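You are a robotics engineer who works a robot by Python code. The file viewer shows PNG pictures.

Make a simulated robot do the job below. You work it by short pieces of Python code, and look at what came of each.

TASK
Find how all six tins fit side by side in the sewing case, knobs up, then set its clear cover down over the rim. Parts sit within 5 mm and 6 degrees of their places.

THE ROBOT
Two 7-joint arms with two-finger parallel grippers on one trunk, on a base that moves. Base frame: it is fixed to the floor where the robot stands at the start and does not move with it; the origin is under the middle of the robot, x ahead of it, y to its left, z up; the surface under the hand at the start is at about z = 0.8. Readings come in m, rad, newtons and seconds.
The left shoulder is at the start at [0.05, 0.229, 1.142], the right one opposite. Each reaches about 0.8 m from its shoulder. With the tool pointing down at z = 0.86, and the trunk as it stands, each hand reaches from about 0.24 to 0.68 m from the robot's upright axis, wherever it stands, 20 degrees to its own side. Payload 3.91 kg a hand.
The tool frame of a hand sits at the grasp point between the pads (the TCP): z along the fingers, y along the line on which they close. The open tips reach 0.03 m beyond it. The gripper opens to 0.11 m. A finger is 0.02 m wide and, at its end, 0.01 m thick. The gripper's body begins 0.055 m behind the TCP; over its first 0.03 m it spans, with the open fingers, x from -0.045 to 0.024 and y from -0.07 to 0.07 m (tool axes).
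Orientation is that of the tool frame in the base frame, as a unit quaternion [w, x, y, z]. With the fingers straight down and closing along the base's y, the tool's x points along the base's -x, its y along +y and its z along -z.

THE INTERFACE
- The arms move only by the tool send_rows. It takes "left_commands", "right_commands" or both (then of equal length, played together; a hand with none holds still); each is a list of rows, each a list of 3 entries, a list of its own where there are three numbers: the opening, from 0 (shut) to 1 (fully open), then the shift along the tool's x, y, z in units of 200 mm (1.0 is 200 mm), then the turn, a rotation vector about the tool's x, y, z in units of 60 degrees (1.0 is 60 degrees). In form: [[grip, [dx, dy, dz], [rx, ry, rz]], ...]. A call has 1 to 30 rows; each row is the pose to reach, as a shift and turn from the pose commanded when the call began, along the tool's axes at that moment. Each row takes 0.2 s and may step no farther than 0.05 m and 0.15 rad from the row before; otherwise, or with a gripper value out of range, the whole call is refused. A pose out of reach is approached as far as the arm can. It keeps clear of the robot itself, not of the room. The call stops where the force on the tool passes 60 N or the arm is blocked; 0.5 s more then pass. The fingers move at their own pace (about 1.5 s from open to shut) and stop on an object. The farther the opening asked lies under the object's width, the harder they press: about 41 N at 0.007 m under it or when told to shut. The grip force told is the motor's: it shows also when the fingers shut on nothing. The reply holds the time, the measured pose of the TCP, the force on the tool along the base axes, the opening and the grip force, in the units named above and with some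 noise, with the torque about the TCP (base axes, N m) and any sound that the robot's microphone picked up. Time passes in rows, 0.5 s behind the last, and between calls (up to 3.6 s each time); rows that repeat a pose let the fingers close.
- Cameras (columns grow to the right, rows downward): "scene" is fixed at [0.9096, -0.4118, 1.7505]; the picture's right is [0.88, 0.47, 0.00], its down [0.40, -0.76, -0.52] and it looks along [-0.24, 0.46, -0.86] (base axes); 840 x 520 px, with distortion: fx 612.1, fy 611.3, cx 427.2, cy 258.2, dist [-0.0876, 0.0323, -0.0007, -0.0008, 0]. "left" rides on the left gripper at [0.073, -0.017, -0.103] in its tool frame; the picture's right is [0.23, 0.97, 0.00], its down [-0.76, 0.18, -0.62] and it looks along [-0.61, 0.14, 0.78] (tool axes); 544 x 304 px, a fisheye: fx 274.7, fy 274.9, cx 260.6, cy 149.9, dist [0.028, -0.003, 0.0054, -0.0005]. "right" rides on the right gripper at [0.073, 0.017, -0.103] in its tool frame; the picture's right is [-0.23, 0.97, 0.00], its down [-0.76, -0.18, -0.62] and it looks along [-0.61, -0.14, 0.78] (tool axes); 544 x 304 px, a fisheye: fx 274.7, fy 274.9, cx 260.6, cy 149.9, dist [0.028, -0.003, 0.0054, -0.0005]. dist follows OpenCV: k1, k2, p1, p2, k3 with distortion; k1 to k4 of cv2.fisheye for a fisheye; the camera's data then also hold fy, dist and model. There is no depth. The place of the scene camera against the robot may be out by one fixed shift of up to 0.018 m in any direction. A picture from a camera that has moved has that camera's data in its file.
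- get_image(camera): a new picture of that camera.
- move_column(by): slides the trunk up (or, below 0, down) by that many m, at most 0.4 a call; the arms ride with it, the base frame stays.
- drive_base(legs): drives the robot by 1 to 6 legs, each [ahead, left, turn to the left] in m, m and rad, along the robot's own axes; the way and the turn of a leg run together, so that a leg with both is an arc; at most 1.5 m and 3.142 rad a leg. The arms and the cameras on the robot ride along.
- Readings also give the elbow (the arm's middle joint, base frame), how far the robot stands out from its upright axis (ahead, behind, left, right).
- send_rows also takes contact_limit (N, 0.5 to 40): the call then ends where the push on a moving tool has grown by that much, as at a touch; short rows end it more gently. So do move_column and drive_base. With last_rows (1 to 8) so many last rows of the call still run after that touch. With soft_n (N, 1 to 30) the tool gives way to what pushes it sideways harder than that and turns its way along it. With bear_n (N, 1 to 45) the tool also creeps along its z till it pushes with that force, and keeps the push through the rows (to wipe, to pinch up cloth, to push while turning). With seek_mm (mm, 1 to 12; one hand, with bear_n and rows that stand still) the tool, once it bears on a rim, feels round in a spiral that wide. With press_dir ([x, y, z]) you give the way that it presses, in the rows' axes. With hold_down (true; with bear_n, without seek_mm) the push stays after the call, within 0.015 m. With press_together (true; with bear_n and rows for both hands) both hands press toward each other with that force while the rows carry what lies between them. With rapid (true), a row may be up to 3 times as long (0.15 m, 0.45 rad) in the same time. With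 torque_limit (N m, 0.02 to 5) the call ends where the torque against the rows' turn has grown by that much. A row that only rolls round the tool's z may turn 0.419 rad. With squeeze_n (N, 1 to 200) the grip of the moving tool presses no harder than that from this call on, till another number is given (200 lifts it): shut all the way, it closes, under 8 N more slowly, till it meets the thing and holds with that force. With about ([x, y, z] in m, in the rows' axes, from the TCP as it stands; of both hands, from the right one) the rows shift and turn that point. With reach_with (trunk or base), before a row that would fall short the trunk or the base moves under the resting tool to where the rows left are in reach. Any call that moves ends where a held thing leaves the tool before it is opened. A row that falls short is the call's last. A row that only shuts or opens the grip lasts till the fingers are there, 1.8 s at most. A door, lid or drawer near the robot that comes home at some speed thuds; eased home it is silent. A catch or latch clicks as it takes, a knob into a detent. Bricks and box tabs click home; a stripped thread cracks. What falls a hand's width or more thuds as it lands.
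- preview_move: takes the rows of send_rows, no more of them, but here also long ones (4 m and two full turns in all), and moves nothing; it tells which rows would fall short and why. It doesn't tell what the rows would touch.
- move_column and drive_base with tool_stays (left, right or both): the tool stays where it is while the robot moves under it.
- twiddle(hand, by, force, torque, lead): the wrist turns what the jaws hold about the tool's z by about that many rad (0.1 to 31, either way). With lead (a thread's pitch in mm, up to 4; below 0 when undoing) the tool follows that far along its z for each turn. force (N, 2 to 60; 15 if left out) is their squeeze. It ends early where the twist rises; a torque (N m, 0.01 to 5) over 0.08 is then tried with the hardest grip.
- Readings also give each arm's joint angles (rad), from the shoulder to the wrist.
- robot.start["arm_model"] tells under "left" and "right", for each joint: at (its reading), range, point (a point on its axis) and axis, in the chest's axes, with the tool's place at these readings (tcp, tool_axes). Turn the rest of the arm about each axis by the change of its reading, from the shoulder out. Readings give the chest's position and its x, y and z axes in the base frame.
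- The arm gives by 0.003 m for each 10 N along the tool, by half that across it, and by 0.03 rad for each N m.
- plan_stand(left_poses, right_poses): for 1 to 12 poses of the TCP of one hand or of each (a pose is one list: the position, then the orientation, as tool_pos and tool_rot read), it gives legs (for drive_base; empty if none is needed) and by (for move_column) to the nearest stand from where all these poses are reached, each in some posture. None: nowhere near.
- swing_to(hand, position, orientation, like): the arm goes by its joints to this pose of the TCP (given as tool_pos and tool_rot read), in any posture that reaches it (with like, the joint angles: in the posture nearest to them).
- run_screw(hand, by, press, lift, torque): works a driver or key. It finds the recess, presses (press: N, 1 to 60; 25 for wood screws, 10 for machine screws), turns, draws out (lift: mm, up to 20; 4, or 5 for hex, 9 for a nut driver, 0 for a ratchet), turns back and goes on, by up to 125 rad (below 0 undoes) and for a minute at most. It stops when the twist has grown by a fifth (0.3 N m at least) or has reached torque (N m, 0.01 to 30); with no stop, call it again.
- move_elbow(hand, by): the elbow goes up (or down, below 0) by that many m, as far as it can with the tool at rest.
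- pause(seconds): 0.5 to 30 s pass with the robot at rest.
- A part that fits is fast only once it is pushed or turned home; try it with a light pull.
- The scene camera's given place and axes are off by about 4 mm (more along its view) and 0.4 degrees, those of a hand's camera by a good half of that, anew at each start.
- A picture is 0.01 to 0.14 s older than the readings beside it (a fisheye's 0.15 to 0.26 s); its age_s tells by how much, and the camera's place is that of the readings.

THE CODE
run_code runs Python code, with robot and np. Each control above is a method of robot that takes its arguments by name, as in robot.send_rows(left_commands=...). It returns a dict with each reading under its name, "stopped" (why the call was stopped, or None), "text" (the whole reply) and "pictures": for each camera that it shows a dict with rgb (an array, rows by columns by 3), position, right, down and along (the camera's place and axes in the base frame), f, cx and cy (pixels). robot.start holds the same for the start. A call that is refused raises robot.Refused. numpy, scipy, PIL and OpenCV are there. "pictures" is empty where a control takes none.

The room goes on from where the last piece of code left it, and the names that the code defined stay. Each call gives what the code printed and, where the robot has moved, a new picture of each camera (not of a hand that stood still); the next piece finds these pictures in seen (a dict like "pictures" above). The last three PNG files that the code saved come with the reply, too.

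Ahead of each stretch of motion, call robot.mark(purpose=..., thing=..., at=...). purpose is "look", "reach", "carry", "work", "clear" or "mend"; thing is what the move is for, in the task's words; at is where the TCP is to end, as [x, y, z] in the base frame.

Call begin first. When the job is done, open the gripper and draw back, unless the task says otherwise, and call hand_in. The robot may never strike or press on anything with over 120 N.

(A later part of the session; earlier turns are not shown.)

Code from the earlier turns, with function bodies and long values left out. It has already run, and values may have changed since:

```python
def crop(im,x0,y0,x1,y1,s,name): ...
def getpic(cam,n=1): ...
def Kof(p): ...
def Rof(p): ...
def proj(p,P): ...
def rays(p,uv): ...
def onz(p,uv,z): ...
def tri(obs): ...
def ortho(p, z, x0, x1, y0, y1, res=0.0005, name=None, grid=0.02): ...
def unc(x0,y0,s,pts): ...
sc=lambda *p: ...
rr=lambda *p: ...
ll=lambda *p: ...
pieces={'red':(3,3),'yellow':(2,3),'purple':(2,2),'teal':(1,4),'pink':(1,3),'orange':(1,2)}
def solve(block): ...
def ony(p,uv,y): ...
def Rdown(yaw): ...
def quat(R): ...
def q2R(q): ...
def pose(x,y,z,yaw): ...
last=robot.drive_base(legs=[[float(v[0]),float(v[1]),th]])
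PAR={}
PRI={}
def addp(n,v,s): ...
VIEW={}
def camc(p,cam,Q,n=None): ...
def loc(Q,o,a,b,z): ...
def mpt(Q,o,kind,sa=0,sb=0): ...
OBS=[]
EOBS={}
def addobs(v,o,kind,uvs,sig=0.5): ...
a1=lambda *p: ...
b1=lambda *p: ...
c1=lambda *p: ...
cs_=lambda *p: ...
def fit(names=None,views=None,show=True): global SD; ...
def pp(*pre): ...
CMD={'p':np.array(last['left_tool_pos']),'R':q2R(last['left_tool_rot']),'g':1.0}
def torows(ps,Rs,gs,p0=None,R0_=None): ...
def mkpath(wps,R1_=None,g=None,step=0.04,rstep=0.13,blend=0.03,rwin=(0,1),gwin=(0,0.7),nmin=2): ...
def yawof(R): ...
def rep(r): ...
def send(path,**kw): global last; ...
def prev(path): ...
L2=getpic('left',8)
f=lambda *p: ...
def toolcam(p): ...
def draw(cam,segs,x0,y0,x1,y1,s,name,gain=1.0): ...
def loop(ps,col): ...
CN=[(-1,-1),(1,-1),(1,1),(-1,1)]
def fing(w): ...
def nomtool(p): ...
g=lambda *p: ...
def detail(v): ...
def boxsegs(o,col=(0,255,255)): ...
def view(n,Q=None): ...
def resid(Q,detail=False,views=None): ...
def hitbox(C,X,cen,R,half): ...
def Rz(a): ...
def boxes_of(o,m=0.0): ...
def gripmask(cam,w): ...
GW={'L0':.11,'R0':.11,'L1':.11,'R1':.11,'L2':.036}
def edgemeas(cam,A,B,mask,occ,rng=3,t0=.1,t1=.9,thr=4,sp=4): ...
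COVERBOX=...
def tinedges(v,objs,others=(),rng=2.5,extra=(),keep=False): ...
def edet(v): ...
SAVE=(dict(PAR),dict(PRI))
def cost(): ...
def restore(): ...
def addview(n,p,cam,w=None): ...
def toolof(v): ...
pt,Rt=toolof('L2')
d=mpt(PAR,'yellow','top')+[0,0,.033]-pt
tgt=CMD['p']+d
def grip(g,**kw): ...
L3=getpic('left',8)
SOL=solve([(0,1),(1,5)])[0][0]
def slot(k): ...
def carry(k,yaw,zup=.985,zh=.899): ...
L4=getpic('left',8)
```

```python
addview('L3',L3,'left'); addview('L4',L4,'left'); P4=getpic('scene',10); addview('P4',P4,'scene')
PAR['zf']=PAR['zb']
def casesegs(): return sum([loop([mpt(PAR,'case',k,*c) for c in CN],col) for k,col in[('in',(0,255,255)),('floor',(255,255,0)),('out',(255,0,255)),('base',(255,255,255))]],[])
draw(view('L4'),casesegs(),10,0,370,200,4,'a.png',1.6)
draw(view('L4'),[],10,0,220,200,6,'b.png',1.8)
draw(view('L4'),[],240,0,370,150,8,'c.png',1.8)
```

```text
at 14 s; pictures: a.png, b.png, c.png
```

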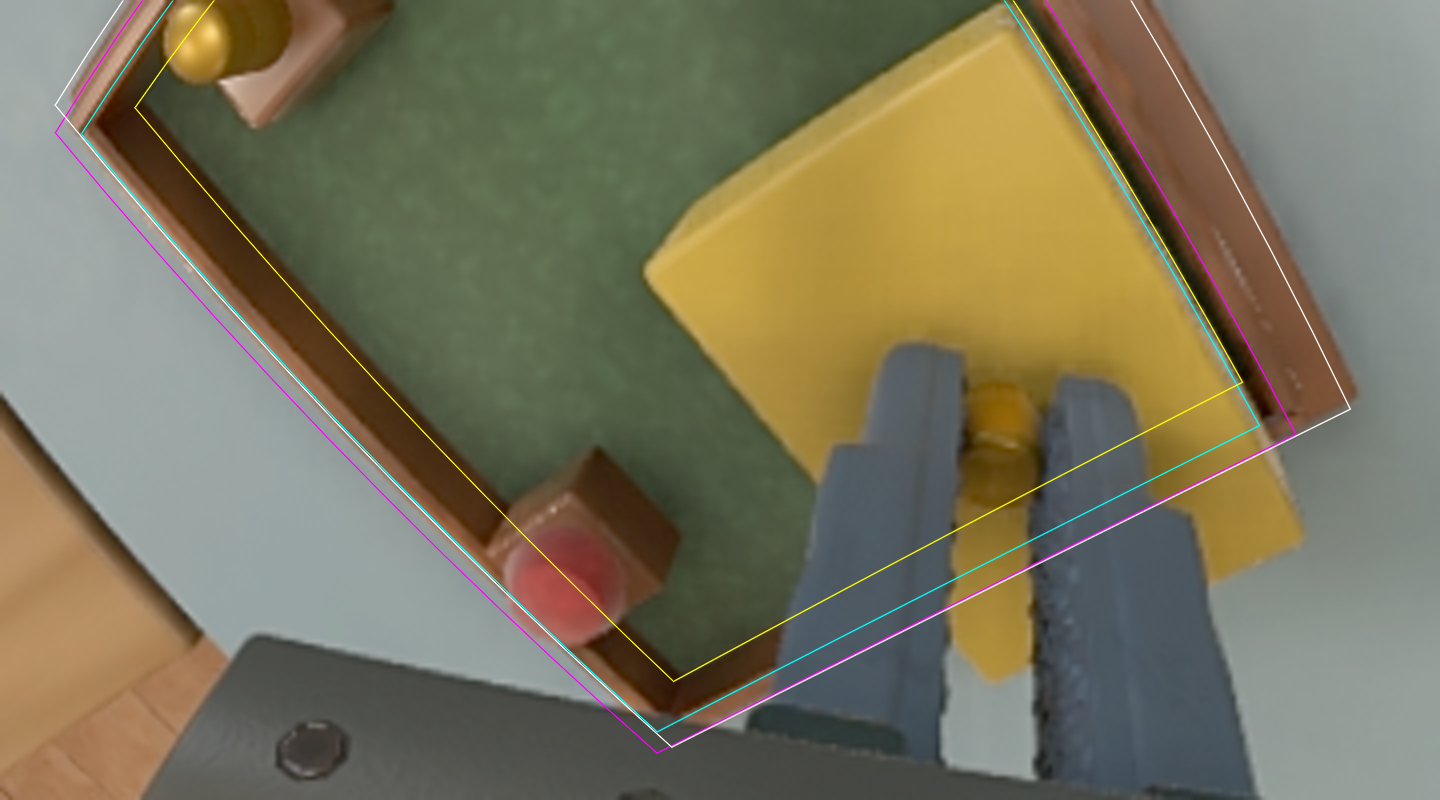

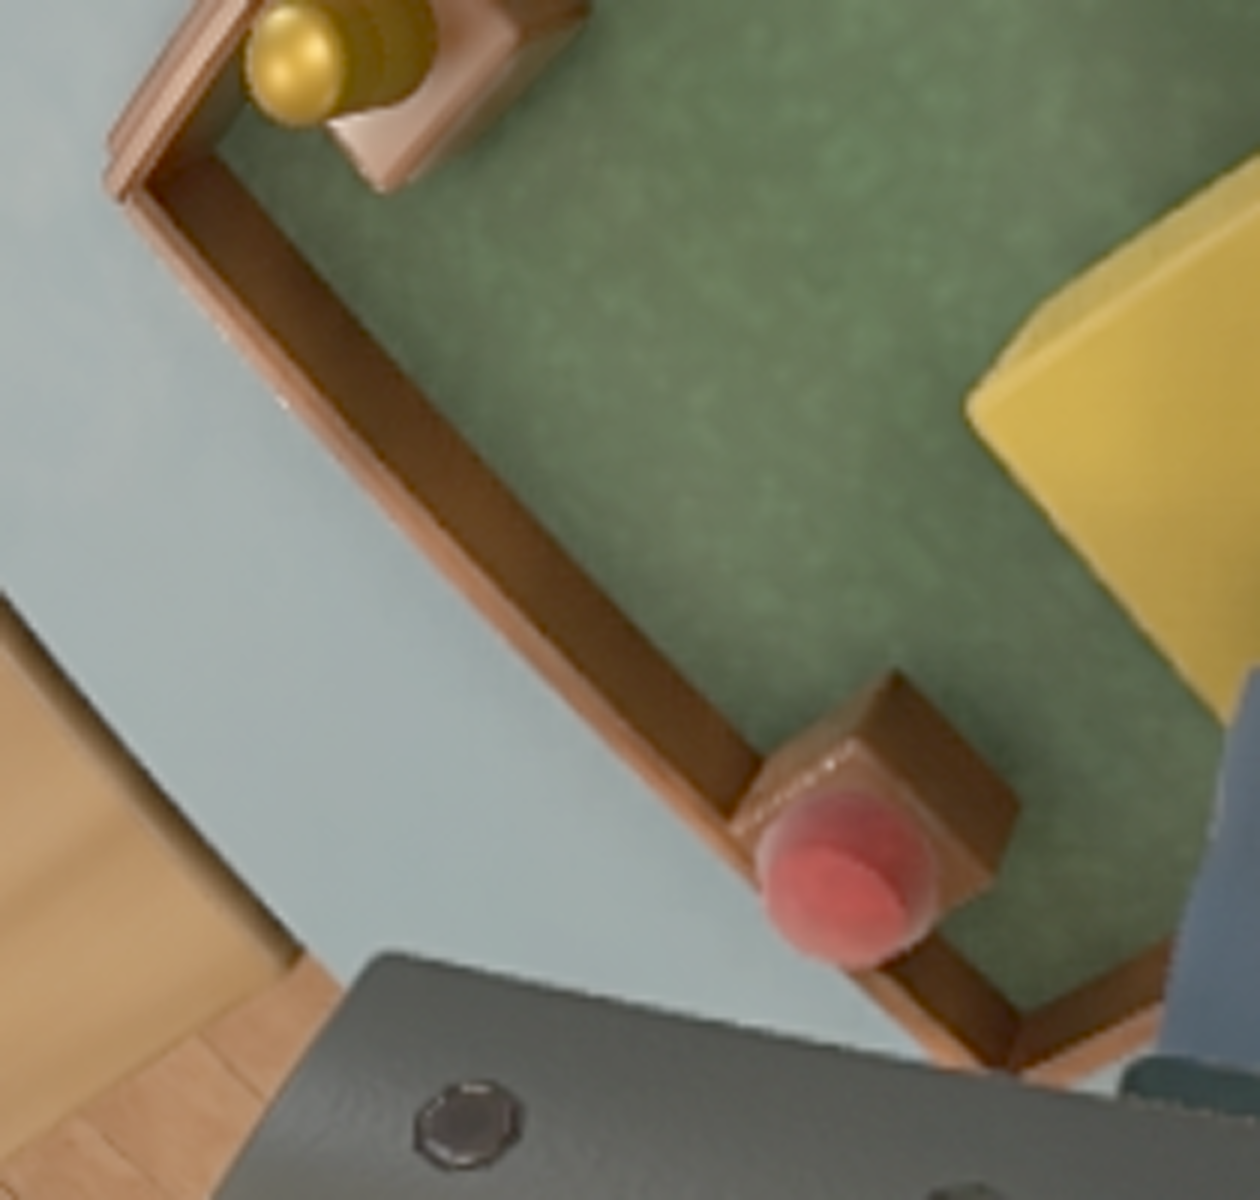

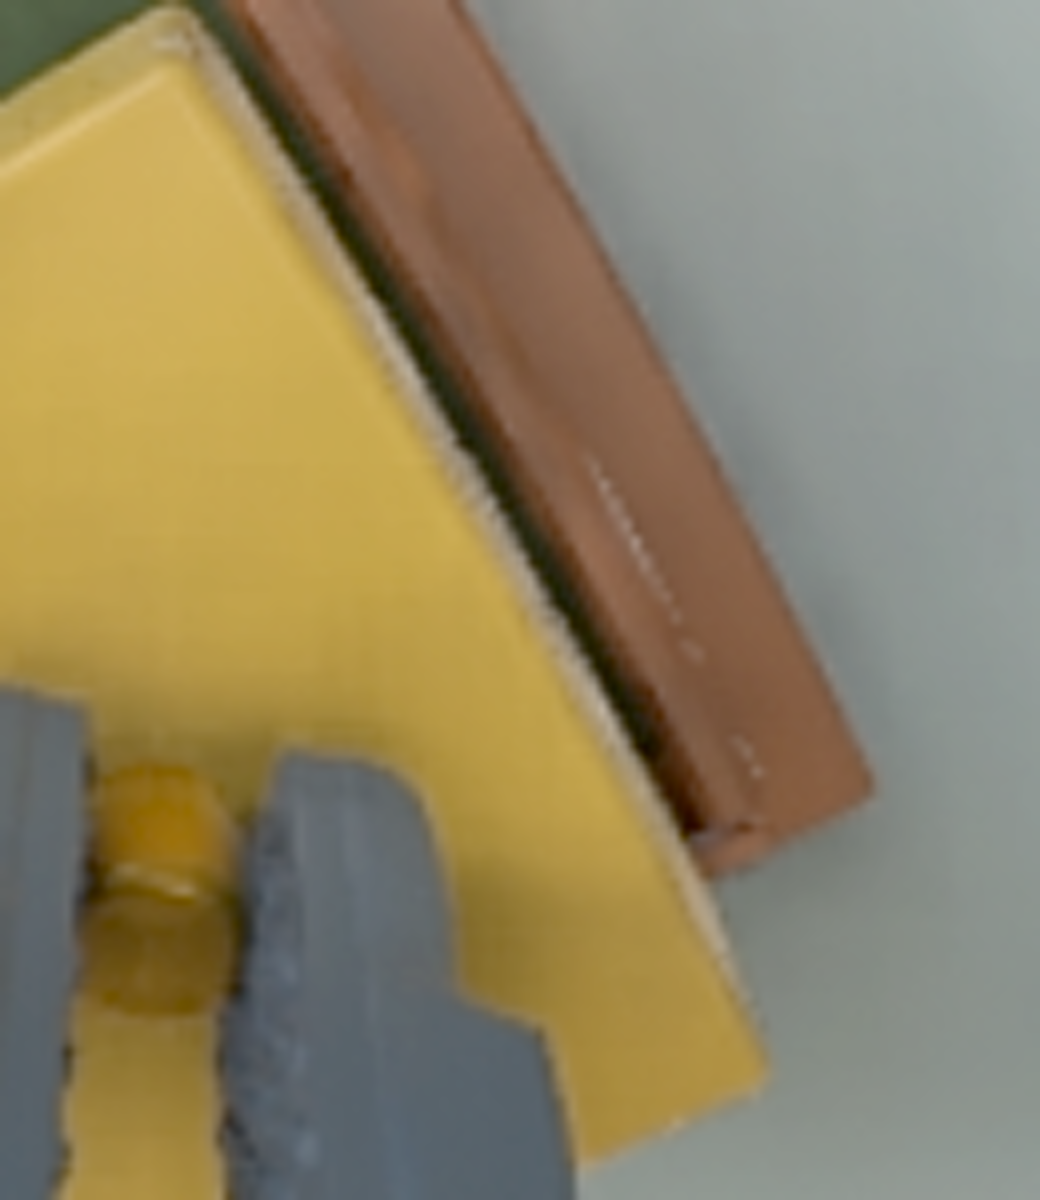

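```python
addp('bgap',.002,.002); addp('zk',.828,.02); addp('z0',.803,.01); addp('rt',.0015,.0004); addp('rc',.001,.0004)
PRI['zf']=(.81,.02)
mpt0=mpt
def mpt(Q,o,kind,sa=0,sb=0):
    if o=='case':
        if kind[:3] in('pin','thi'):
            a,b=(2,1.5) if kind[:3]=='pin' else (1,-2.5); hh=(Q['cell']-Q['bgap'])/2
            return loc(Q,o,a*Q['cell']+sa*hh,b*Q['cell']+sb*hh,Q['zf'] if kind[-1]=='b' else Q['zk'])
        if kind=='baseb':
            p=mpt0(Q,o,'base',sa,sb); p[2]=Q['z0']; return p
    return mpt0(Q,o,kind,sa,sb)
def resid0(Q,detail=False,views=None):
    r=[]; det=[]; cache={}
    def M(k):
        if k not in cache: cache[k]=mpt(Q,*k)
        return cache[k]
    for v in (views or VIEW):
        ob=[o for o in OBS if o[0]==v]; eo=EOBS.get(v)
        if not ob and not eo: continue
        cam=view(v,Q)
        if ob:
            e=proj(cam,[M(o[1:5]) for o in ob])-np.array([o[5] for o in ob])
            r.append((e/np.array([o[6] for o in ob])[:,None]).ravel()); det.append((v,'pt',np.sqrt((e**2).mean()),np.abs(e).max()))
        if eo:
            X=np.vstack([M(e['a'])+e['t'][:,None]*(M(e['b'])-M(e['a']))+(Q[e['rp']]*e['k'] if 'rp' in e else 0) for e in eo])
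            e=((proj(cam,X)-np.vstack([e['uv'] for e in eo]))*np.vstack([e['n'] for e in eo])).sum(1)
            r.append(e/np.concatenate([np.full(len(e['t']),e['sig']) for e in eo])); det.append((v,'edge',np.sqrt((e**2).mean()),np.abs(e).max()))
    return det if detail else np.concatenate(r)
UP=np.array([0,0,1.])
def caseboxes(m=0):
    Q=PAR; R=Rz(Q['case_a']); A=(5*Q['cell']+Q['cgap'])/2; B=(6*Q['cell']+Q['cgap'])/2; w=Q['wall']; zc=(Q['zr']+Q['zf'])/2; hz=(Q['zr']-Q['zf'])/2
    bx=[(loc(Q,'case',s*(A+w/2),0,zc),R,np.array([w/2+m,B+w+m,hz])) for s in(-1,1)]+[(loc(Q,'case',0,s*(B+w/2),zc),R,np.array([A+w+m,w/2+m,hz])) for s in(-1,1)]
    for k,r_,h_ in(('pin',.0145,.018),('thi',.011,.022)):
        c=mpt(Q,'case',k+'_t'); hk=(Q['zk']-Q['zf'])/2; hh=(Q['cell']-Q['bgap'])/2+m
        bx+=[(c-[0,0,hk],R,np.array([hh,hh,hk])),(c+[0,0,h_/2],R,np.array([r_,r_,h_/2]))]
    return bx
def cands(o,C):
    out=[]
    def sides(kind):
        cen=np.mean([mpt(PAR,o,kind,*c) for c in CN],0)
        for i in range(4):
            a,b=(o,kind,*CN[i]),(o,kind,*CN[(i+1)%4]); mid=(mpt(PAR,*a)+mpt(PAR,*b))/2; n=mid-cen; n/=np.linalg.norm(n)
            u,h=n@(C-mid),(C-mid)[2]; ph=np.arctan2(u,h)   # >0: outer side faces the camera
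            N=np.cos(ph)*n-np.sin(ph)*UP; k=-N*(abs(np.cos(ph))+abs(np.sin(ph))-1)
            yield a,b,ph,k
    if o=='case':
        for a,b,ph,k in sides('floor'):
            if ph<-.15: out.append(dict(a=a,b=b))
        for a,b,ph,k in sides('in'):
            if ph>.03: out.append(dict(a=a,b=b,rp='rc',k=-k))
        for a,b,ph,k in sides('out'):
            if ph<-.62: out.append(dict(a=a,b=b,rp='rc',k=k))
        for a,b,ph,k in sides('base'):
            if -.55<ph<0: out.append(dict(a=a,b=b,rp='rc',k=k))
        for a,b,ph,k in sides('baseb'):
            if ph>0: out.append(dict(a=a,b=b,rp='rc',k=k))
        for kk in('pin','thi'):
            for a,b,ph,k in sides(kk+'_b'):
                if ph>.15: out.append(dict(a=a,b=b,rp='rc',k=k))
    else:
        for a,b,ph,k in sides('top'):
            if ph<0: out.append(dict(a=a,b=b,rp='rt',k=k))
        for a,b,ph,k in sides('bot'):
            if ph>0: out.append(dict(a=a,b=b,rp='rt',k=k))
    return out
def measure(v,objs,others=(),rng=2,extra=(),nobot=()):
    cam=view(v); mask=None if VIEW[v][1]=='scene' else gripmask(VIEW[v][1],GW[v]); E=[]
    bx=lambda x,m: caseboxes(m) if x=='case' else boxes_of(x,m)
    for o in objs:
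        occ=bx(o,0)+sum([bx(x,.002 if VIEW[v][1]!='scene' else .004) for x in list(objs)+list(others) if x!=o],[])+list(extra)
        for c in cands(o,cam['position']):
            if o in nobot and c['a'][1]=='bot': continue
            k=PAR[c['rp']]*c['k'] if 'rp' in c else 0
            A,B=mpt(PAR,*c['a'])+k,mpt(PAR,*c['b'])+k; t0=.0045/np.linalg.norm(B-A)
            e=edgemeas(cam,A,B,mask,[(b[0],b[1],b[2]-.0007) for b in occ],rng,t0,1-t0,thr=2.5)
            if e is None or len(e['t'])<2: continue
            if len(e['t'])>3:
                from scipy.stats import theilslopes
                s_,i_=theilslopes(e['d'],e['t'])[:2]; ok=np.abs(e['d']-s_*e['t']-i_)<.5
                if ok.sum()<2: continue
                e={kk:vv[ok] for kk,vv in e.items()}
            e.update(c,sig=0.2*np.sqrt(1+len(e['t'])/2)); E.append(e)
    EOBS[v]=E
def edet(v):
    cam=view(v)
    for e in EOBS[v]:
        A,B=mpt(PAR,*e['a']),mpt(PAR,*e['b']); X=A+e['t'][:,None]*(B-A)+(PAR[e['rp']]*e['k'] if 'rp' in e else 0); r=((e['uv']-proj(cam,X))*e['n']).sum(1)
        print('  ',e['a'][:2],(np.add(e['a'][2:],e['b'][2:])//2),len(r),'%.2f %.2f'%(r.mean(),r.std()))
def held(k,v,rel=None):
    o=f'{k}@{v}'; pt,Rt=toolof(v); p=pt+Rt@[0,0,.033]
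    for s,x in zip('xyz',p): addp(f'{o}_{s}',x,.002)
    addp(o+'_a',np.radians(yawof(Rt)+rel),.1); return o
o=held('yellow','L4',45.3)
b4=lambda *p: unc(10,0,6,p); c4=lambda *p: unc(240,0,8,p)
addobs('L4','case','floor',b4((215,148),(1023,1013)),1); addobs('L4','case','in',b4((143,187),(1013,1072)),1); addobs('L4','case','base',c4((880,793)),1)
addobs('L4','case','pin_b',b4((897,667),(1022,803)),1); addobs('L4','case','pin_t',b4((855,737),(1000,880)),1); addobs('L4','case','thi_t',b4((385,198)),1)
addobs('L4',o,'top',c4((773,1080),(175,62)),1.5); addobs('L4',o,'top',b4((960,408)),1.5)
def names(*pre): return [n for n in PAR if any(n.startswith(p) for p in pre)]
fit(names('L4_',o,'case','zf','zk'),['L4','P0'])
for it in range(2):
    measure('L4',['case',o]); measure('L2',['yellow'],nobot=['yellow'])
    for v in('P0','L0','R0','L1','R1'): measure(v,list(pieces)+['case'],extra=COVERBOX)
    fit()
pp('scene','left','odo','L4'); pp('cell','gap','z','h','kh','cgap','wall','ledge','bgap','rt','rc'); pp(*pieces,'case'); edet('L4'); edet('P0')
draw(view('L4'),casesegs()+boxsegs(o),10,0,370,200,4,'a.png',1.6)
draw(view('P4'),casesegs()+boxsegs(o),540,140,710,320,6,'b.png',1.3)
```

```text
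L4/pt 0.53 1.5; P0/pt 0.51 1.4; P0/edge 0.52 2.5; tips/pt 0.19 0.4;
P0/pt 0.48 1.3; P0/edge 0.46 1.7; L0/pt 0.50 0.9; L0/edge 0.24 0.9; R0/pt 0.53 1.3; R0/edge 0.41 1.4; L1/pt 0.66 1.7; L1/edge 0.35 1.8; R1/pt 0.52 1.0; R1/edge 0.23 0.9; L2/pt 0.60 1.4; L2/edge 0.25 0.7; L4/pt 0.76 1.9; L4/edge 0.27 0.6; tips/pt 0.15 0.3;
P0/pt 0.46 1.2; P0/edge 0.49 2.2; L0/pt 0.51 0.9; L0/edge 0.23 0.9; R0/pt 0.54 1.3; R0/edge 0.40 1.4; L1/pt 0.65 1.8; L1/edge 0.36 1.9; R1/pt 0.53 1.0; R1/edge 0.21 0.9; L2/pt 0.60 1.3; L2/edge 0.27 0.7; L4/pt 0.74 1.8; L4/edge 0.28 0.6; tips/pt 0.16 0.3;
scene_t0 -7.5(3.1); scene_r0 1.5(2.3); scene_t1 3.9(2.7); scene_r1 -10.9(2.6); scene_t2 13.8(2.2); scene_r2 4.5(2.4); left_t0 1.1(0.4); left_r0 3.6(2.5); left_t1 -0.3(0.4); left_r1 0.9(2.3); left_t2 0.0(0.7); left_r2 2.5(2.2); odo_x -0.0(1.4); odo_y -0.5(1.4); odo_a -0.03(0.13); L4_t0 -0.3(1.0); L4_r0 4.4(3.2); L4_t1 0.1(0.9); L4_r1 2.0(3.5); L4_t2 0.5(0.8); L4_r2 0.7(2.9)
cell 30.0(0.1); gap 2.3(0.2); zt 832.6(1.0); h 27.2(0.4); kh 15.2(0.4); cgap -0.0(0.5); wall 5.4(0.3); ledge 11.5(0.3); zr 827.1(1.1); zb 809.7(1.1); zf 811.3(1.1); bgap 1.4(0.4); zk 829.4(1.2); z0 801.6(1.1); rt 0.6(0.3); rc 1.0(0.3)
yellow_x 602.1(0.9); yellow_y -208.7(0.9); yellow_a -11.15(0.18); orange_x 708.7(1.0); orange_y -233.5(1.0); orange_a 14.38(0.38); teal_x 812.4(1.0); teal_y -177.9(1.0); teal_a 73.96(0.26); pink_x 837.6(0.9); pink_y -41.9(0.9); pink_a 72.98(0.38); purple_x 823.7(0.9); purple_y 86.6(0.8); purple_a 33.49(0.41); red_x 724.1(0.8); red_y 98.2(0.8); red_a -9.21(0.28); case_x 951.3(1.1); case_y 302.6(1.1); case_a -4.88(0.14); yellow@L4_x 910.2(1.0); yellow@L4_y 350.7(1.0); yellow@L4_z 867.2(1.0); yellow@L4_a 84.86(0.22)
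   ('case', 'floor') [1 0] 22 -0.24 0.16
   ('case', 'floor') [0 1] 3 -0.01 0.03
   ('case', 'out') [1 0] 15 0.48 0.19
   ('case', 'base') [ 0 -1] 4 -0.07 0.02
   ('case', 'base') [-1  0] 12 0.02 0.08
   ('case', 'pin_b') [ 0 -1] 3 0.07 0.15
   ('case', 'pin_b') [-1  0] 5 0.14 0.07
   ('yellow@L4', 'top') [ 0 -1] 13 0.26 0.09
   ('yellow@L4', 'top') [1 0] 4 -0.27 0.07
   ('yellow@L4', 'bot') [0 1] 29 0.24 0.19
   ('yellow@L4', 'bot') [-1  0] 19 -0.12 0.11
   ('red', 'top') [0 1] 10 -0.07 0.09
   ('red', 'top') [-1  0] 10 0.03 0.06
   ('red', 'bot') [ 0 -1] 4 -0.02 0.08
   ('red', 'bot') [1 0] 3 -0.15 0.43
   ('yellow', 'top') [0 1] 10 -0.06 0.21
   ('yellow', 'top') [-1  0] 7 0.42 0.04
   ('yellow', 'bot') [ 0 -1] 9 -0.02 0.21
   ('yellow', 'bot') [1 0] 2 1.68 0.16
   ('purple', 'top') [1 0] 6 0.16 0.20
   ('purple', 'top') [0 1] 6 -0.23 0.14
   ('purple', 'bot') [ 0 -1] 2 -0.63 0.25
   ('purple', 'bot') [-1  0] 5 0.14 0.19
   ('teal', 'top') [1 0] 3 0.31 0.02
   ('teal', 'top') [0 1] 15 -0.29 0.09
   ('teal', 'bot') [ 0 -1] 16 -0.27 0.11
   ('teal', 'bot') [-1  0] 3 0.48 1.40
   ('pink', 'top') [1 0] 2 0.07 0.02
   ('pink', 'top') [0 1] 7 -0.26 0.10
   ('pink', 'bot') [ 0 -1] 9 -0.11 0.13
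   ('pink', 'bot') [-1  0] 2 0.31 0.05
   ('orange', 'top') [0 1] 6 -0.51 0.11
   ('orange', 'top') [-1  0] 3 -0.35 0.08
   ('orange', 'bot') [ 0 -1] 7 -0.34 0.15
   ('orange', 'bot') [1 0] 3 -0.12 0.04
   ('case', 'floor') [0 1] 17 0.51 0.07
   ('case', 'in') [ 0 -1] 20 0.12 0.23
   ('case', 'out') [0 1] 18 -1.38 0.10
   ('case', 'base') [1 0] 22 0.12 0.09
   ('case', 'base') [-1  0] 21 0.02 0.13
   ('case', 'baseb') [ 0 -1] 24 -0.10 0.05
   ('case', 'pin_b') [ 0 -1] 2 -0.50 0.06
at 14 s; pictures: a.png, b.png
```

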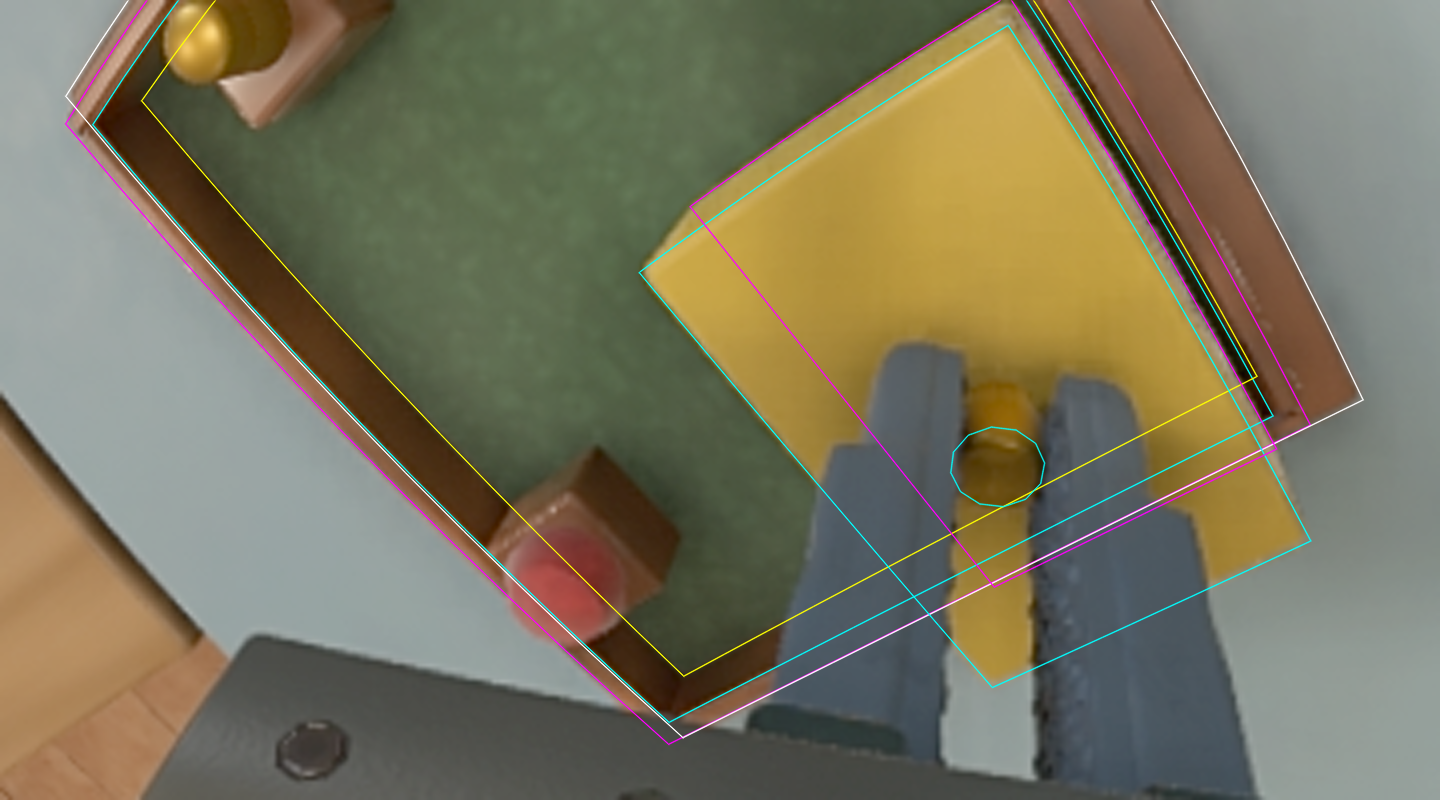

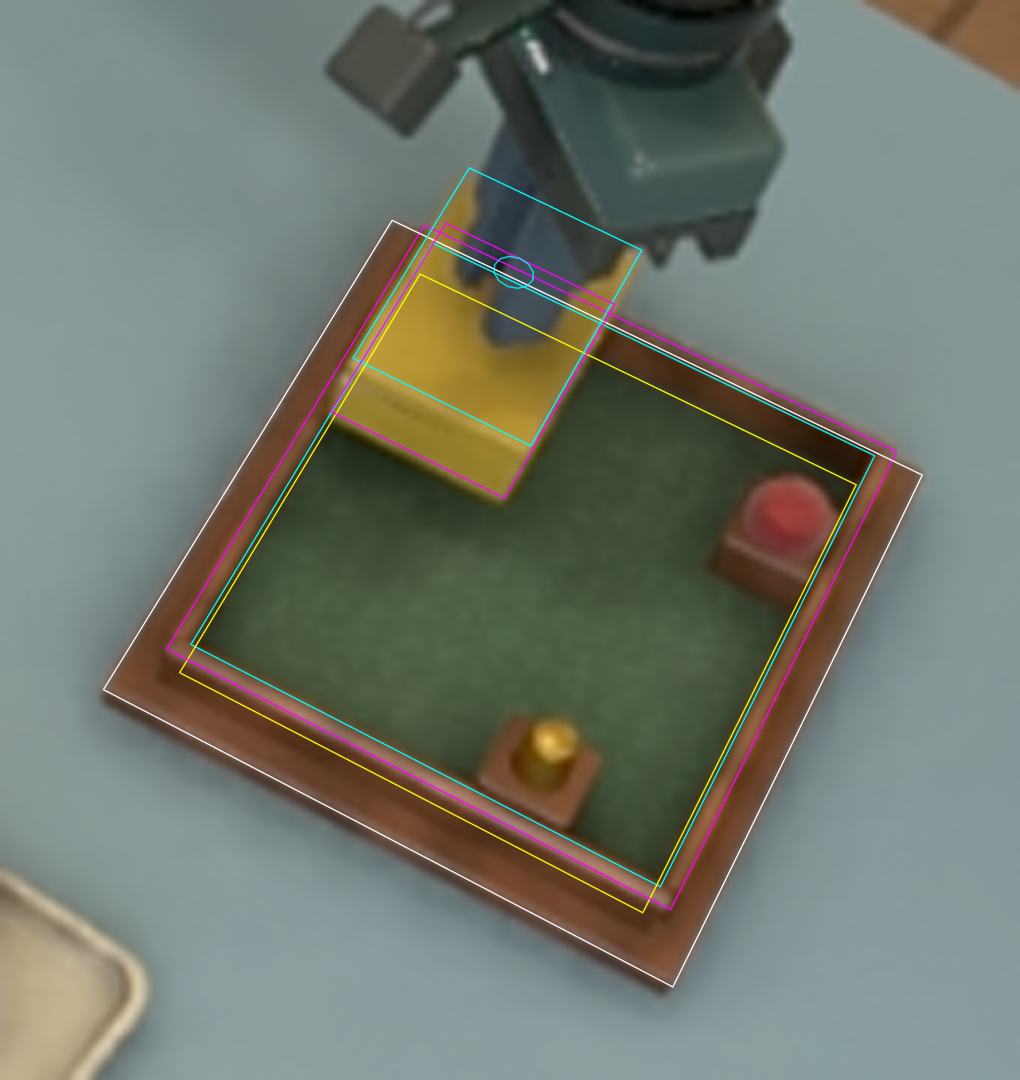

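```python
cands0=cands
def cands(o,C):
    out=cands0(o,C)
    if o=='case':
        if C[2]>1.5: out=[c for c in out if c['a'][1]!='out']
        for i in range(4):
            a,b=(o,'floor',*CN[i]),(o,'floor',*CN[(i+1)%4]); mid=(mpt(PAR,*a)+mpt(PAR,*b))/2; n=mid-mpt(PAR,o,'floor'); n/=np.linalg.norm(n)
            ph=np.arctan2(n@(C-mid),(C-mid)[2])
            if -.15<=ph<=.03: out.append(dict(a=a,b=b))
    return out
def measure(v,objs,others=(),rng=2,extra=(),nobot=()):
    cam=view(v); mask=None if VIEW[v][1]=='scene' else gripmask(VIEW[v][1],GW[v]); E=[]
    im=cam['rgb'].astype(np.float32); camrg=dict(cam); rg=(im[...,0]-im[...,1])/(im[...,0]+im[...,1]+30)*100; camrg['rgb']=np.dstack([rg]*3)
    bx=lambda x,m: caseboxes(m) if x=='case' else boxes_of(x,m)
    from scipy.stats import theilslopes
    for o in objs:
        occ=bx(o,0)+sum([bx(x,.002 if VIEW[v][1]!='scene' else .004) for x in list(objs)+list(others) if x!=o],[])+list(extra)
        for c in cands(o,cam['position']):
            if o in nobot and c['a'][1]=='bot': continue
            k=PAR[c['rp']]*c['k'] if 'rp' in c else 0
            A,B=mpt(PAR,*c['a'])+k,mpt(PAR,*c['b'])+k; t0=.0045/np.linalg.norm(B-A)
            e=edgemeas(camrg if c['a'][1] in('floor','in','pin_b','thi_b') else cam,A,B,mask,[(b[0],b[1],b[2]-.0007) for b in occ],rng,t0,1-t0,thr=2.5)
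            if e is None or len(e['t'])<2: continue
            if len(e['t'])>3:
                s_,i_=theilslopes(e['d'],e['t'])[:2]; ok=np.abs(e['d']-s_*e['t']-i_)<.5
                if ok.sum()<2: continue
                e={kk:vv[ok] for kk,vv in e.items()}
            e.update(c,sig=0.2*np.sqrt(1+len(e['t'])/2)); E.append(e)
    EOBS[v]=E
def handboxes(v):
    pt,Rt=toolof(v)
    return [(pt+Rt@[0,0,-.012],Rt,np.array([.014,.028,.044])),(pt+Rt@[-.008,0,-.12],Rt,np.array([.04,.075,.075])),(pt+Rt@[.073,-.017,-.115],Rt,np.array([.025,.025,.025]))]
def incase(o):
    d=Rz(-PAR['case_a'])@(mpt(PAR,o,'top')-[PAR['case_x'],PAR['case_y'],0]); a=(np.degrees(PAR[o+'_a']-PAR['case_a'])+45)%90-45
    return (d[:2]-slot(o.split('@')[0]))*1e3,a,(d[2]-PAR['h']-PAR['zf'])*1e3
print(incase(o))
for it in range(2):
    measure('L4',['case',o]); measure('P4',['case',o],extra=handboxes('L4'))
    for v in('P0','L0','R0','L1','R1'): measure(v,list(pieces)+['case'],extra=COVERBOX,nobot=list(pieces))
    fit()
pp('L4'); pp('cell','gap','z','h','kh','cgap','wall','ledge','bgap','rt','rc'); pp(o,'case'); edet('L4'); edet('P4'); print(incase(o))
pt,Rt=toolof('L4'); print(Rt.T@(mpt(PAR,o,'top')-pt),Rt[:,2])
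```

```text
(array([-0.0006, -0.5981]), np.float64(-0.25090206505996093), np.float64(28.76363221445155))
P0/pt 0.60 1.8; P0/edge 0.20 0.8; L0/pt 0.65 1.4; L0/edge 0.19 0.4; R0/pt 0.55 1.3; R0/edge 0.50 1.9; L1/pt 0.76 1.9; L1/edge 0.19 0.6; R1/pt 0.65 1.4; R1/edge 0.18 0.7; L2/pt 0.74 1.7; L2/edge 0.23 0.5; L4/pt 0.84 2.1; L4/edge 0.21 0.8; P4/edge 0.23 0.7; tips/pt 0.14 0.3;
P0/pt 0.60 1.8; P0/edge 0.20 0.8; L0/pt 0.65 1.4; L0/edge 0.19 0.4; R0/pt 0.55 1.3; R0/edge 0.50 1.9; L1/pt 0.76 1.9; L1/edge 0.22 1.1; R1/pt 0.65 1.4; R1/edge 0.18 0.7; L2/pt 0.74 1.7; L2/edge 0.23 0.5; L4/pt 0.85 2.1; L4/edge 0.20 0.8; P4/edge 0.23 0.8; tips/pt 0.14 0.3;
L4_t0 -0.6(0.9); L4_r0 6.7(3.1); L4_t1 0.2(0.9); L4_r1 0.9(3.2); L4_t2 0.0(0.8); L4_r2 5.3(2.7)
cell 30.0(0.1); gap 1.9(0.2); zt 832.2(1.0); h 28.4(0.7); kh 15.3(0.4); cgap -0.2(0.4); wall 5.5(0.3); ledge 11.4(0.3); zr 828.8(1.0); zb 810.2(1.1); zf 813.4(1.0); bgap 0.9(0.3); zk 830.9(1.2); z0 802.0(1.1); rt 0.6(0.3); rc 0.4(0.3)
case_x 951.5(1.1); case_y 303.4(1.1); case_a -4.91(0.14); yellow@L4_x 910.9(1.0); yellow@L4_y 351.1(1.0); yellow@L4_z 866.9(1.0); yellow@L4_a 85.08(0.20)
   ('case', 'floor') [1 0] 22 -0.05 0.10
   ('case', 'floor') [0 1] 3 -0.12 0.02
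   ('case', 'in') [-1  0] 13 0.22 0.18
   ('case', 'out') [1 0] 15 0.09 0.13
   ('case', 'base') [ 0 -1] 4 -0.04 0.04
   ('case', 'base') [-1  0] 12 -0.06 0.18
   ('case', 'pin_b') [ 0 -1] 4 0.25 0.51
   ('case', 'pin_b') [-1  0] 5 -0.18 0.13
   ('case', 'thi_b') [0 1] 3 0.19 0.13
   ('yellow@L4', 'top') [ 0 -1] 13 0.20 0.08
   ('yellow@L4', 'top') [1 0] 4 -0.09 0.12
   ('yellow@L4', 'bot') [0 1] 29 0.15 0.13
   ('yellow@L4', 'bot') [-1  0] 19 -0.11 0.07
   ('case', 'floor') [0 1] 11 -0.22 0.25
   ('case', 'in') [ 0 -1] 18 -0.35 0.23
   ('case', 'base') [1 0] 22 0.13 0.08
   ('case', 'base') [-1  0] 21 -0.05 0.13
   ('case', 'baseb') [ 0 -1] 24 0.11 0.06
   ('case', 'pin_b') [ 0 -1] 2 -0.10 0.17
   ('case', 'floor') [1 0] 13 -0.02 0.11
   ('case', 'floor') [-1  0] 10 0.11 0.09
   ('yellow@L4', 'top') [0 1] 6 0.22 0.10
   ('yellow@L4', 'bot') [ 0 -1] 6 0.11 0.21
   ('yellow@L4', 'bot') [-1  0] 6 0.37 0.12
(array([ 0.4769, -1.0348]), np.float64(-0.001803483874482481), np.float64(25.185643420139513))
[ 0.0013 -0.0003  0.0322] [ 0.0073  0.0018 -1.    ]
at 14 s; pictures: none, as the robot has not moved
```

```python
def lower(dz,da=0,db=0,dyaw=0,first=.004,**kw):
    d=Rz(PAR['case_a'])@[da*1e-3,db*1e-3,0]; p=CMD['p']; R=Rz(np.radians(dyaw))@CMD['R']
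    n=max(1,int(np.ceil((dz-first)/.005))); zs=np.r_[first,np.linspace(first,dz,n+1)[1:]]
    return send(([p+d-[0,0,z] for z in zs],[R]*len(zs),[CMD['g']]*len(zs)),**kw)
NV=[4]; PLACED=[]
def look(k,rel,scene=True,full=False):
    NV[0]+=1; v=f'L{NV[0]}'; s=f'P{NV[0]}'; addview(v,getpic('left',8),'left'); addview(s,getpic('scene',8),'scene'); o=held(k,v,rel)
    for rng in(5,3,2):
        measure(v,['case',o]+PLACED,rng=rng,nobot=PLACED); fit(names(v+'_',o),[v],show=False)
    for it in range(2):
        measure(v,['case',o]+PLACED,rng=2,nobot=PLACED); measure(s,['case',o]+PLACED,extra=handboxes(v),nobot=PLACED)
        if full: fit(show=False)
        else: fit(names(v+'_',o),[v,s],show=it==1)
    pt,Rt=toolof(v); print(v,'in case',incase(o),'in tool',Rt.T@(mpt(PAR,o,'top')-pt),'tool z',Rt[:2,2]); edet(v)
    draw(view(v),casesegs()+sum([boxsegs(x)[:4] for x in PLACED],[])+boxsegs(o),20,0,500,215,3,'a.png',1.5)
    return o,v
lower(.008,-.3,.7,0,contact_limit=4)
o,v=look('yellow',45.3,full=True); pp('cell','gap','z','h','kh','cgap','wall','ledge','bgap','rt','rc'); print(incase('yellow@L4'))
```

```text
stop None pos [0.9101, 0.3522, 0.8901] cmd [0.9112 0.3511 0.891 ] yaw 39.62 z [-0.0019 -0.0007] F [0.6, -0.2, -0.6] T [0.03, -0.03, -0.03] w 0.012 25.2 q [1.525, 2.033, -1.745, 1.587, -1.552, 1.354, -1.854] chest 1.1416
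  > left joints allow a turn about the tool's z of: [1.047, -4.712]
L5 in case (array([-0.4413, -0.504 ]), np.float64(-0.04081780810753344), np.float64(16.374862796243228)) in tool [ 0.0012 -0.0003  0.0326] tool z [ 0.0042 -0.0012]
   ('case', 'floor') [1 0] 19 -0.11 0.08
   ('case', 'out') [1 0] 14 0.08 0.08
   ('case', 'base') [ 0 -1] 4 0.01 0.01
   ('case', 'base') [-1  0] 12 -0.01 0.15
   ('case', 'pin_b') [ 0 -1] 4 0.15 0.27
   ('case', 'pin_b') [-1  0] 5 -0.07 0.16
   ('case', 'thi_b') [0 1] 5 0.09 0.13
   ('yellow@L5', 'top') [ 0 -1] 13 0.17 0.08
   ('yellow@L5', 'top') [1 0] 3 -0.15 0.07
   ('yellow@L5', 'bot') [0 1] 29 0.17 0.10
   ('yellow@L5', 'bot') [-1  0] 19 -0.08 0.07
cell 30.0(0.1); gap 1.7(0.2); zt 831.8(0.9); h 28.6(0.6); kh 15.4(0.4); cgap -0.1(0.4); wall 5.5(0.3); ledge 11.4(0.3); zr 828.7(0.9); zb 809.9(1.0); zf 813.0(0.9); bgap 0.8(0.3); zk 830.7(1.1); z0 801.6(0.9); rt 0.5(0.3); rc 0.5(0.3)
(array([ 0.5617, -0.8158]), np.float64(-0.03356034017036791), np.float64(24.81682183293621))
at 14 s; pictures: scene, left, a.png
```

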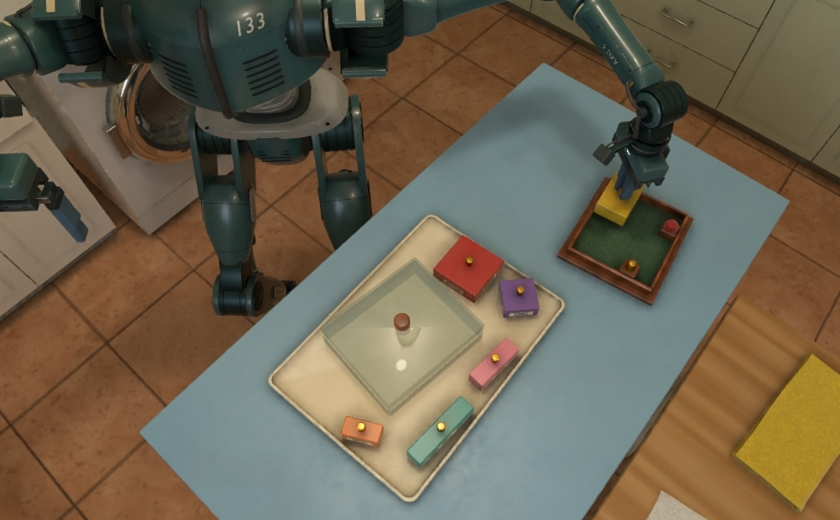

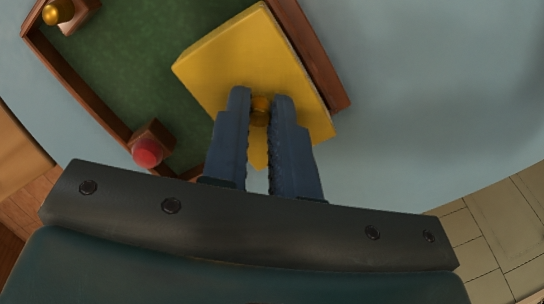

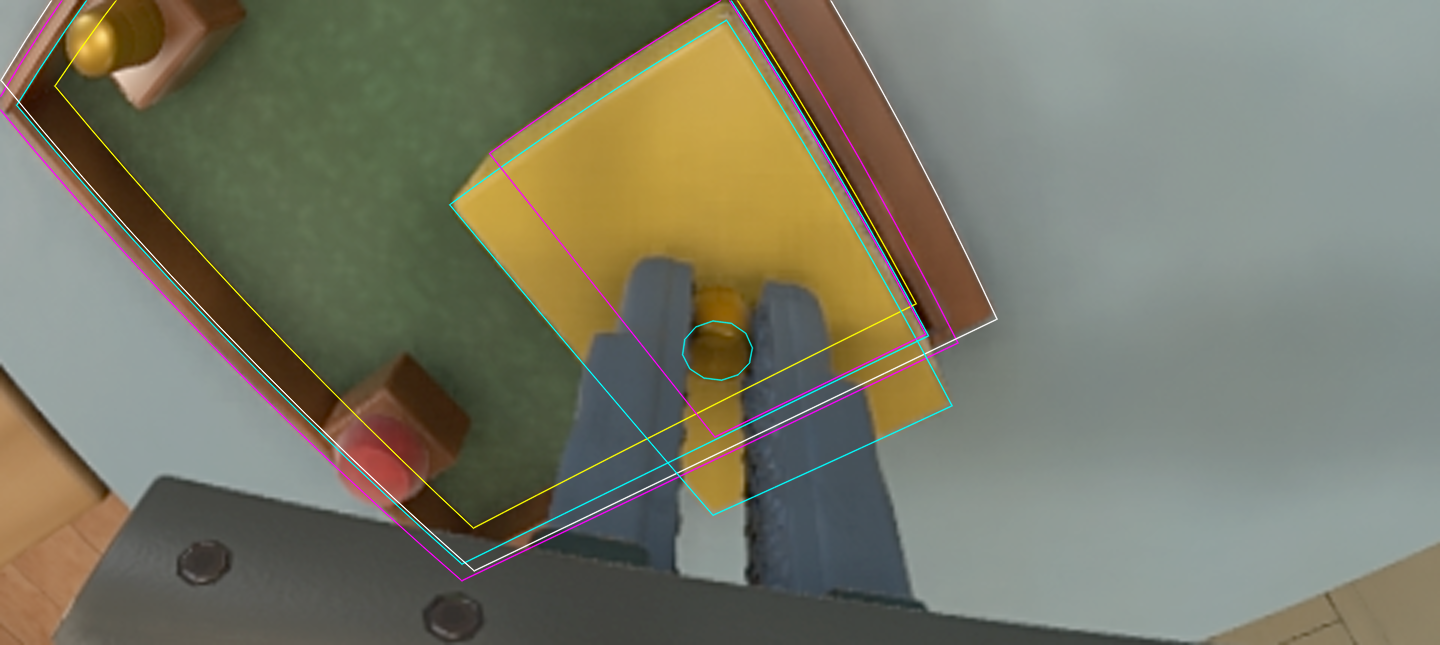

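```python
lower(.024,.2,.3,0,contact_limit=4)
o,v=look('yellow',45.3,full=True); pp('cell','gap','z','h','kh','cgap','wall','ledge','bgap','rt','rc',o)
```

```text
stop stopped in row 5 (left hand): the force on the tool changed by as much as was asked; the commanded pose now lies on the row's line, as far along as the tool got pos [0.9109, 0.353, 0.873] cmd [0.9109 0.353  0.873 ] yaw 39.77 z [-0.0012 -0.0026] F [0.0, -0.6, 1.3] T [-0.04, -0.02, 0.03] w 0.012 24.5 q [1.515, 2.016, -1.798, 1.567, -1.543, 1.293, -1.857] chest 1.1416
  > left joints allow a turn about the tool's z of: [1.047, -4.712]
  > stopped in row 5 (left hand): the force on the tool changed by as much as was asked; the commanded pose now lies on the row's line, as far along as the tool got
L6 in case (array([ 0.7973, -0.1673]), np.float64(-0.457838959845418), np.float64(-1.3840784212728607)) in tool [ 0.0012 -0.0003  0.0323] tool z [-0.0031 -0.0036]
   ('case', 'floor') [1 0] 18 -0.24 0.08
   ('case', 'in') [-1  0] 14 -0.10 0.27
   ('case', 'out') [1 0] 15 0.19 0.06
   ('case', 'out') [0 1] 2 -0.02 0.17
   ('case', 'base') [-1  0] 13 0.18 0.09
   ('case', 'pin_b') [ 0 -1] 4 -0.11 0.33
   ('case', 'pin_b') [-1  0] 6 -0.14 0.09
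   ('case', 'thi_b') [0 1] 5 0.05 0.29
   ('yellow@L6', 'top') [ 0 -1] 13 0.05 0.06
   ('yellow@L6', 'top') [1 0] 4 -0.18 0.09
   ('yellow@L6', 'bot') [-1  0] 19 -0.03 0.05
cell 30.0(0.1); gap 1.7(0.2); zt 831.8(0.8); h 28.0(0.6); kh 15.4(0.4); cgap -0.1(0.3); wall 5.4(0.3); ledge 11.6(0.3); zr 828.7(0.8); zb 809.6(0.9); zf 812.8(0.8); bgap 0.9(0.3); zk 830.5(1.0); z0 801.4(0.8); rt 0.5(0.3); rc 0.6(0.3); yellow@L6_x 911.0(0.7); yellow@L6_y 352.6(0.7); yellow@L6_z 839.4(0.8); yellow@L6_a 84.69(0.22)
at 16 s; pictures: scene, left, a.png
```

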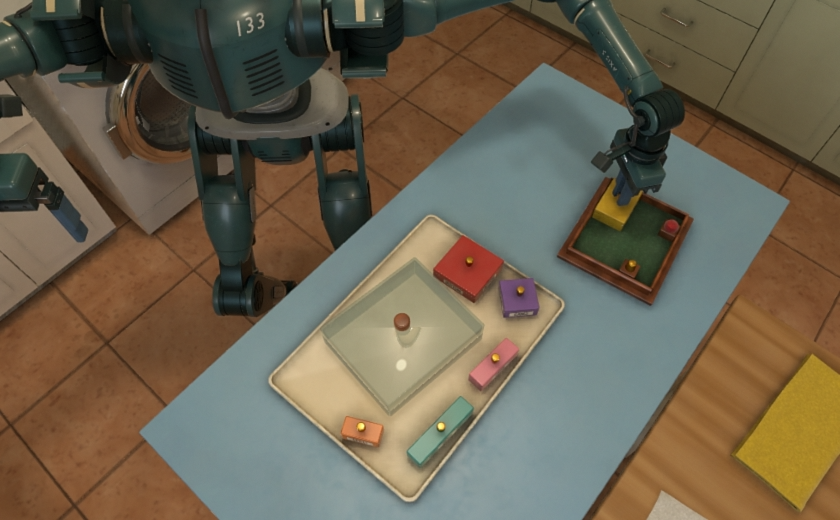

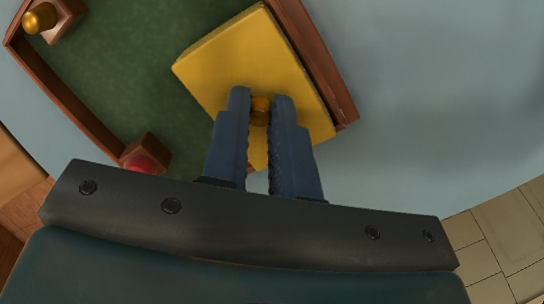

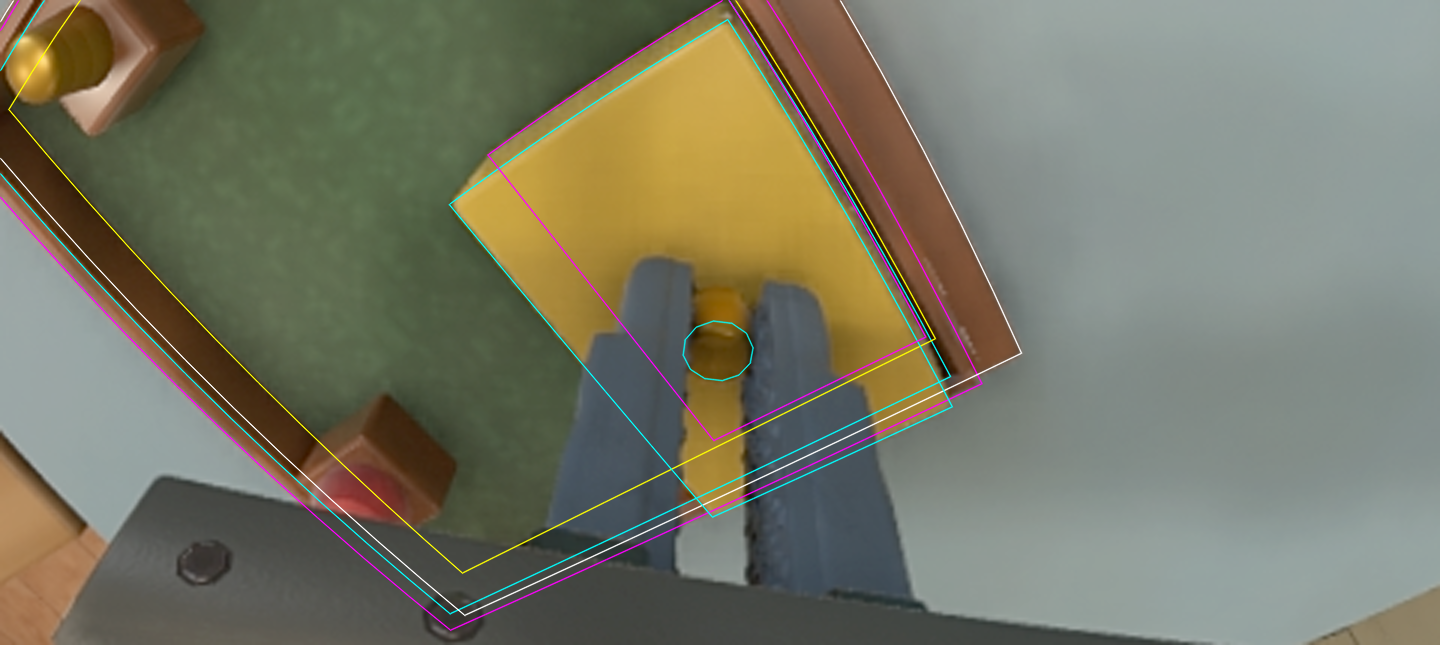

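```python
def snug(da,db,dyaw=0,dz=0):
    d=Rz(PAR['case_a'])@[da*1e-3,db*1e-3,dz]; return send(([CMD['p']+d],[Rz(np.radians(dyaw))@CMD['R']],[CMD['g']]),contact_limit=5)
def release(k):
    p=CMD['p']; robot.mark(purpose='clear',thing=k+' tin',at=[p[0],p[1],p[2]]); grip(.26)
def placed(k,o):
    n=k+'@case'
    for s in 'xya': addp(f'{n}_{s}',PAR[f'{o}_{s}'],.003 if s!='a' else .03)
    addp(n+'_z',.8395,.0004); PLACED.append(n)
    NV[0]+=1; v=f'L{NV[0]}'; addview(v,getpic('left',8),'left')
    for rng in(4,2,2):
        measure(v,['case']+PLACED,rng=rng,nobot=PLACED[:-1]); fit(names(v+'_',n),[v],show=False)
    print(v,n,incase(n)); return v
def reach(k,yaw,zup=.93):
    p=CMD['p']; t=[PAR[k+'_x'],PAR[k+'_y'],.893]
    path=mkpath([[p[0],p[1],max(zup,.93)],[t[0],t[1],zup],t],Rdown(yaw),g=.3,blend=.035,rwin=(.12,.95),gwin=(.15,.5),step=.045)
    txt=robot.preview_move(left_commands=torows(*path))['text']; print(len(path[0]),txt); assert 'every row' in txt
    robot.mark(purpose='reach',thing=k+' tin',at=[t[0],t[1],.865]); send(path)
PRI['h']=(.0265,.0003)
snug(-1.3,.7,.3)
release('yellow'); vy=placed('yellow',o)
reach('red',np.degrees(PAR['red_a'])+45)
def spot(k):
    NV[0]+=1; v=f'L{NV[0]}'; addview(v,getpic('left',8),'left'); rest=[x for x in pieces if x+'@case' not in PLACED]
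    for rng in(5,3,2):
        measure(v,rest+['case']+PLACED,rng=rng,nobot=rest+PLACED,extra=COVERBOX); fit(names(v+'_'),[v],show=rng==2)
    pt,Rt=toolof(v); d=mpt(PAR,k,'top')+[0,0,.0328]-pt; print(v,'move',d,'tin in tool',Rt.T@(mpt(PAR,k,'top')-pt),'rel yaw',np.degrees(PAR[k+'_a'])-yawof(Rt)); edet(v)
    draw(view(v),casesegs()+sum([boxsegs(x) for x in PLACED+rest],[]),20,0,500,215,3,'a.png',1.3); return d
d=spot('red')
```

```text
stop None pos [0.9111, 0.3518, 0.8718] cmd [0.9097 0.3538 0.873 ] yaw 39.77 z [-0.0012 -0.0026] F [1.1, 0.6, 0.4] T [-0.03, -0.05, 0.02] w 0.012 24.9 q [1.513, 2.019, -1.798, 1.573, -1.545, 1.292, -1.855] chest 1.1416
  > left joints allow a turn about the tool's z of: [1.047, -4.712]
stop None pos [0.911, 0.3519, 0.8718] cmd [0.9097 0.3538 0.873 ] yaw 40.24 z [ 0.0007 -0.0019] F [-0.2, 0.4, 0.5] T [0.03, -0.01, 0.01] w 0.0287 0.0 q [1.513, 2.019, -1.798, 1.574, -1.543, 1.292, -1.847] chest 1.1416
  > left joints allow a turn about the tool's z of: [1.047, -4.712]
L7 yellow@case (array([-0.565 ,  0.1872]), np.float64(-0.4194244869691488), np.float64(-1.5210119142875511))
13 every row is in reach
stop None pos [0.7249, 0.0977, 0.8909] cmd [0.7247 0.0994 0.893 ] yaw 35.75 z [0.002  0.0069] F [-0.4, 0.1, -0.1] T [0.0, -0.02, 0.01] w 0.0317 0.2 q [1.354, 1.574, -1.581, 2.231, -1.714, 1.396, -0.803] chest 1.1416
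  > left joints allow a turn about the tool's z of: [2.094, -3.665]
L8/edge 0.18 0.4; tips/pt 0.14 0.3;
L8 move [-0.0002  0.0007 -0.0272] tin in tool [0.0003 0.0007 0.06  ] rel yaw -45.20314567547829
   ('red', 'top') [1 0] 11 -0.01 0.23
   ('red', 'top') [0 1] 16 0.09 0.21
   ('red', 'top') [-1  0] 26 -0.07 0.12
   ('purple', 'top') [ 0 -1] 9 -0.17 0.14
   ('pink', 'top') [ 0 -1] 12 0.03 0.06
   ('pink', 'top') [1 0] 3 -0.29 0.03
at 20 s; pictures: scene, left, a.png
```

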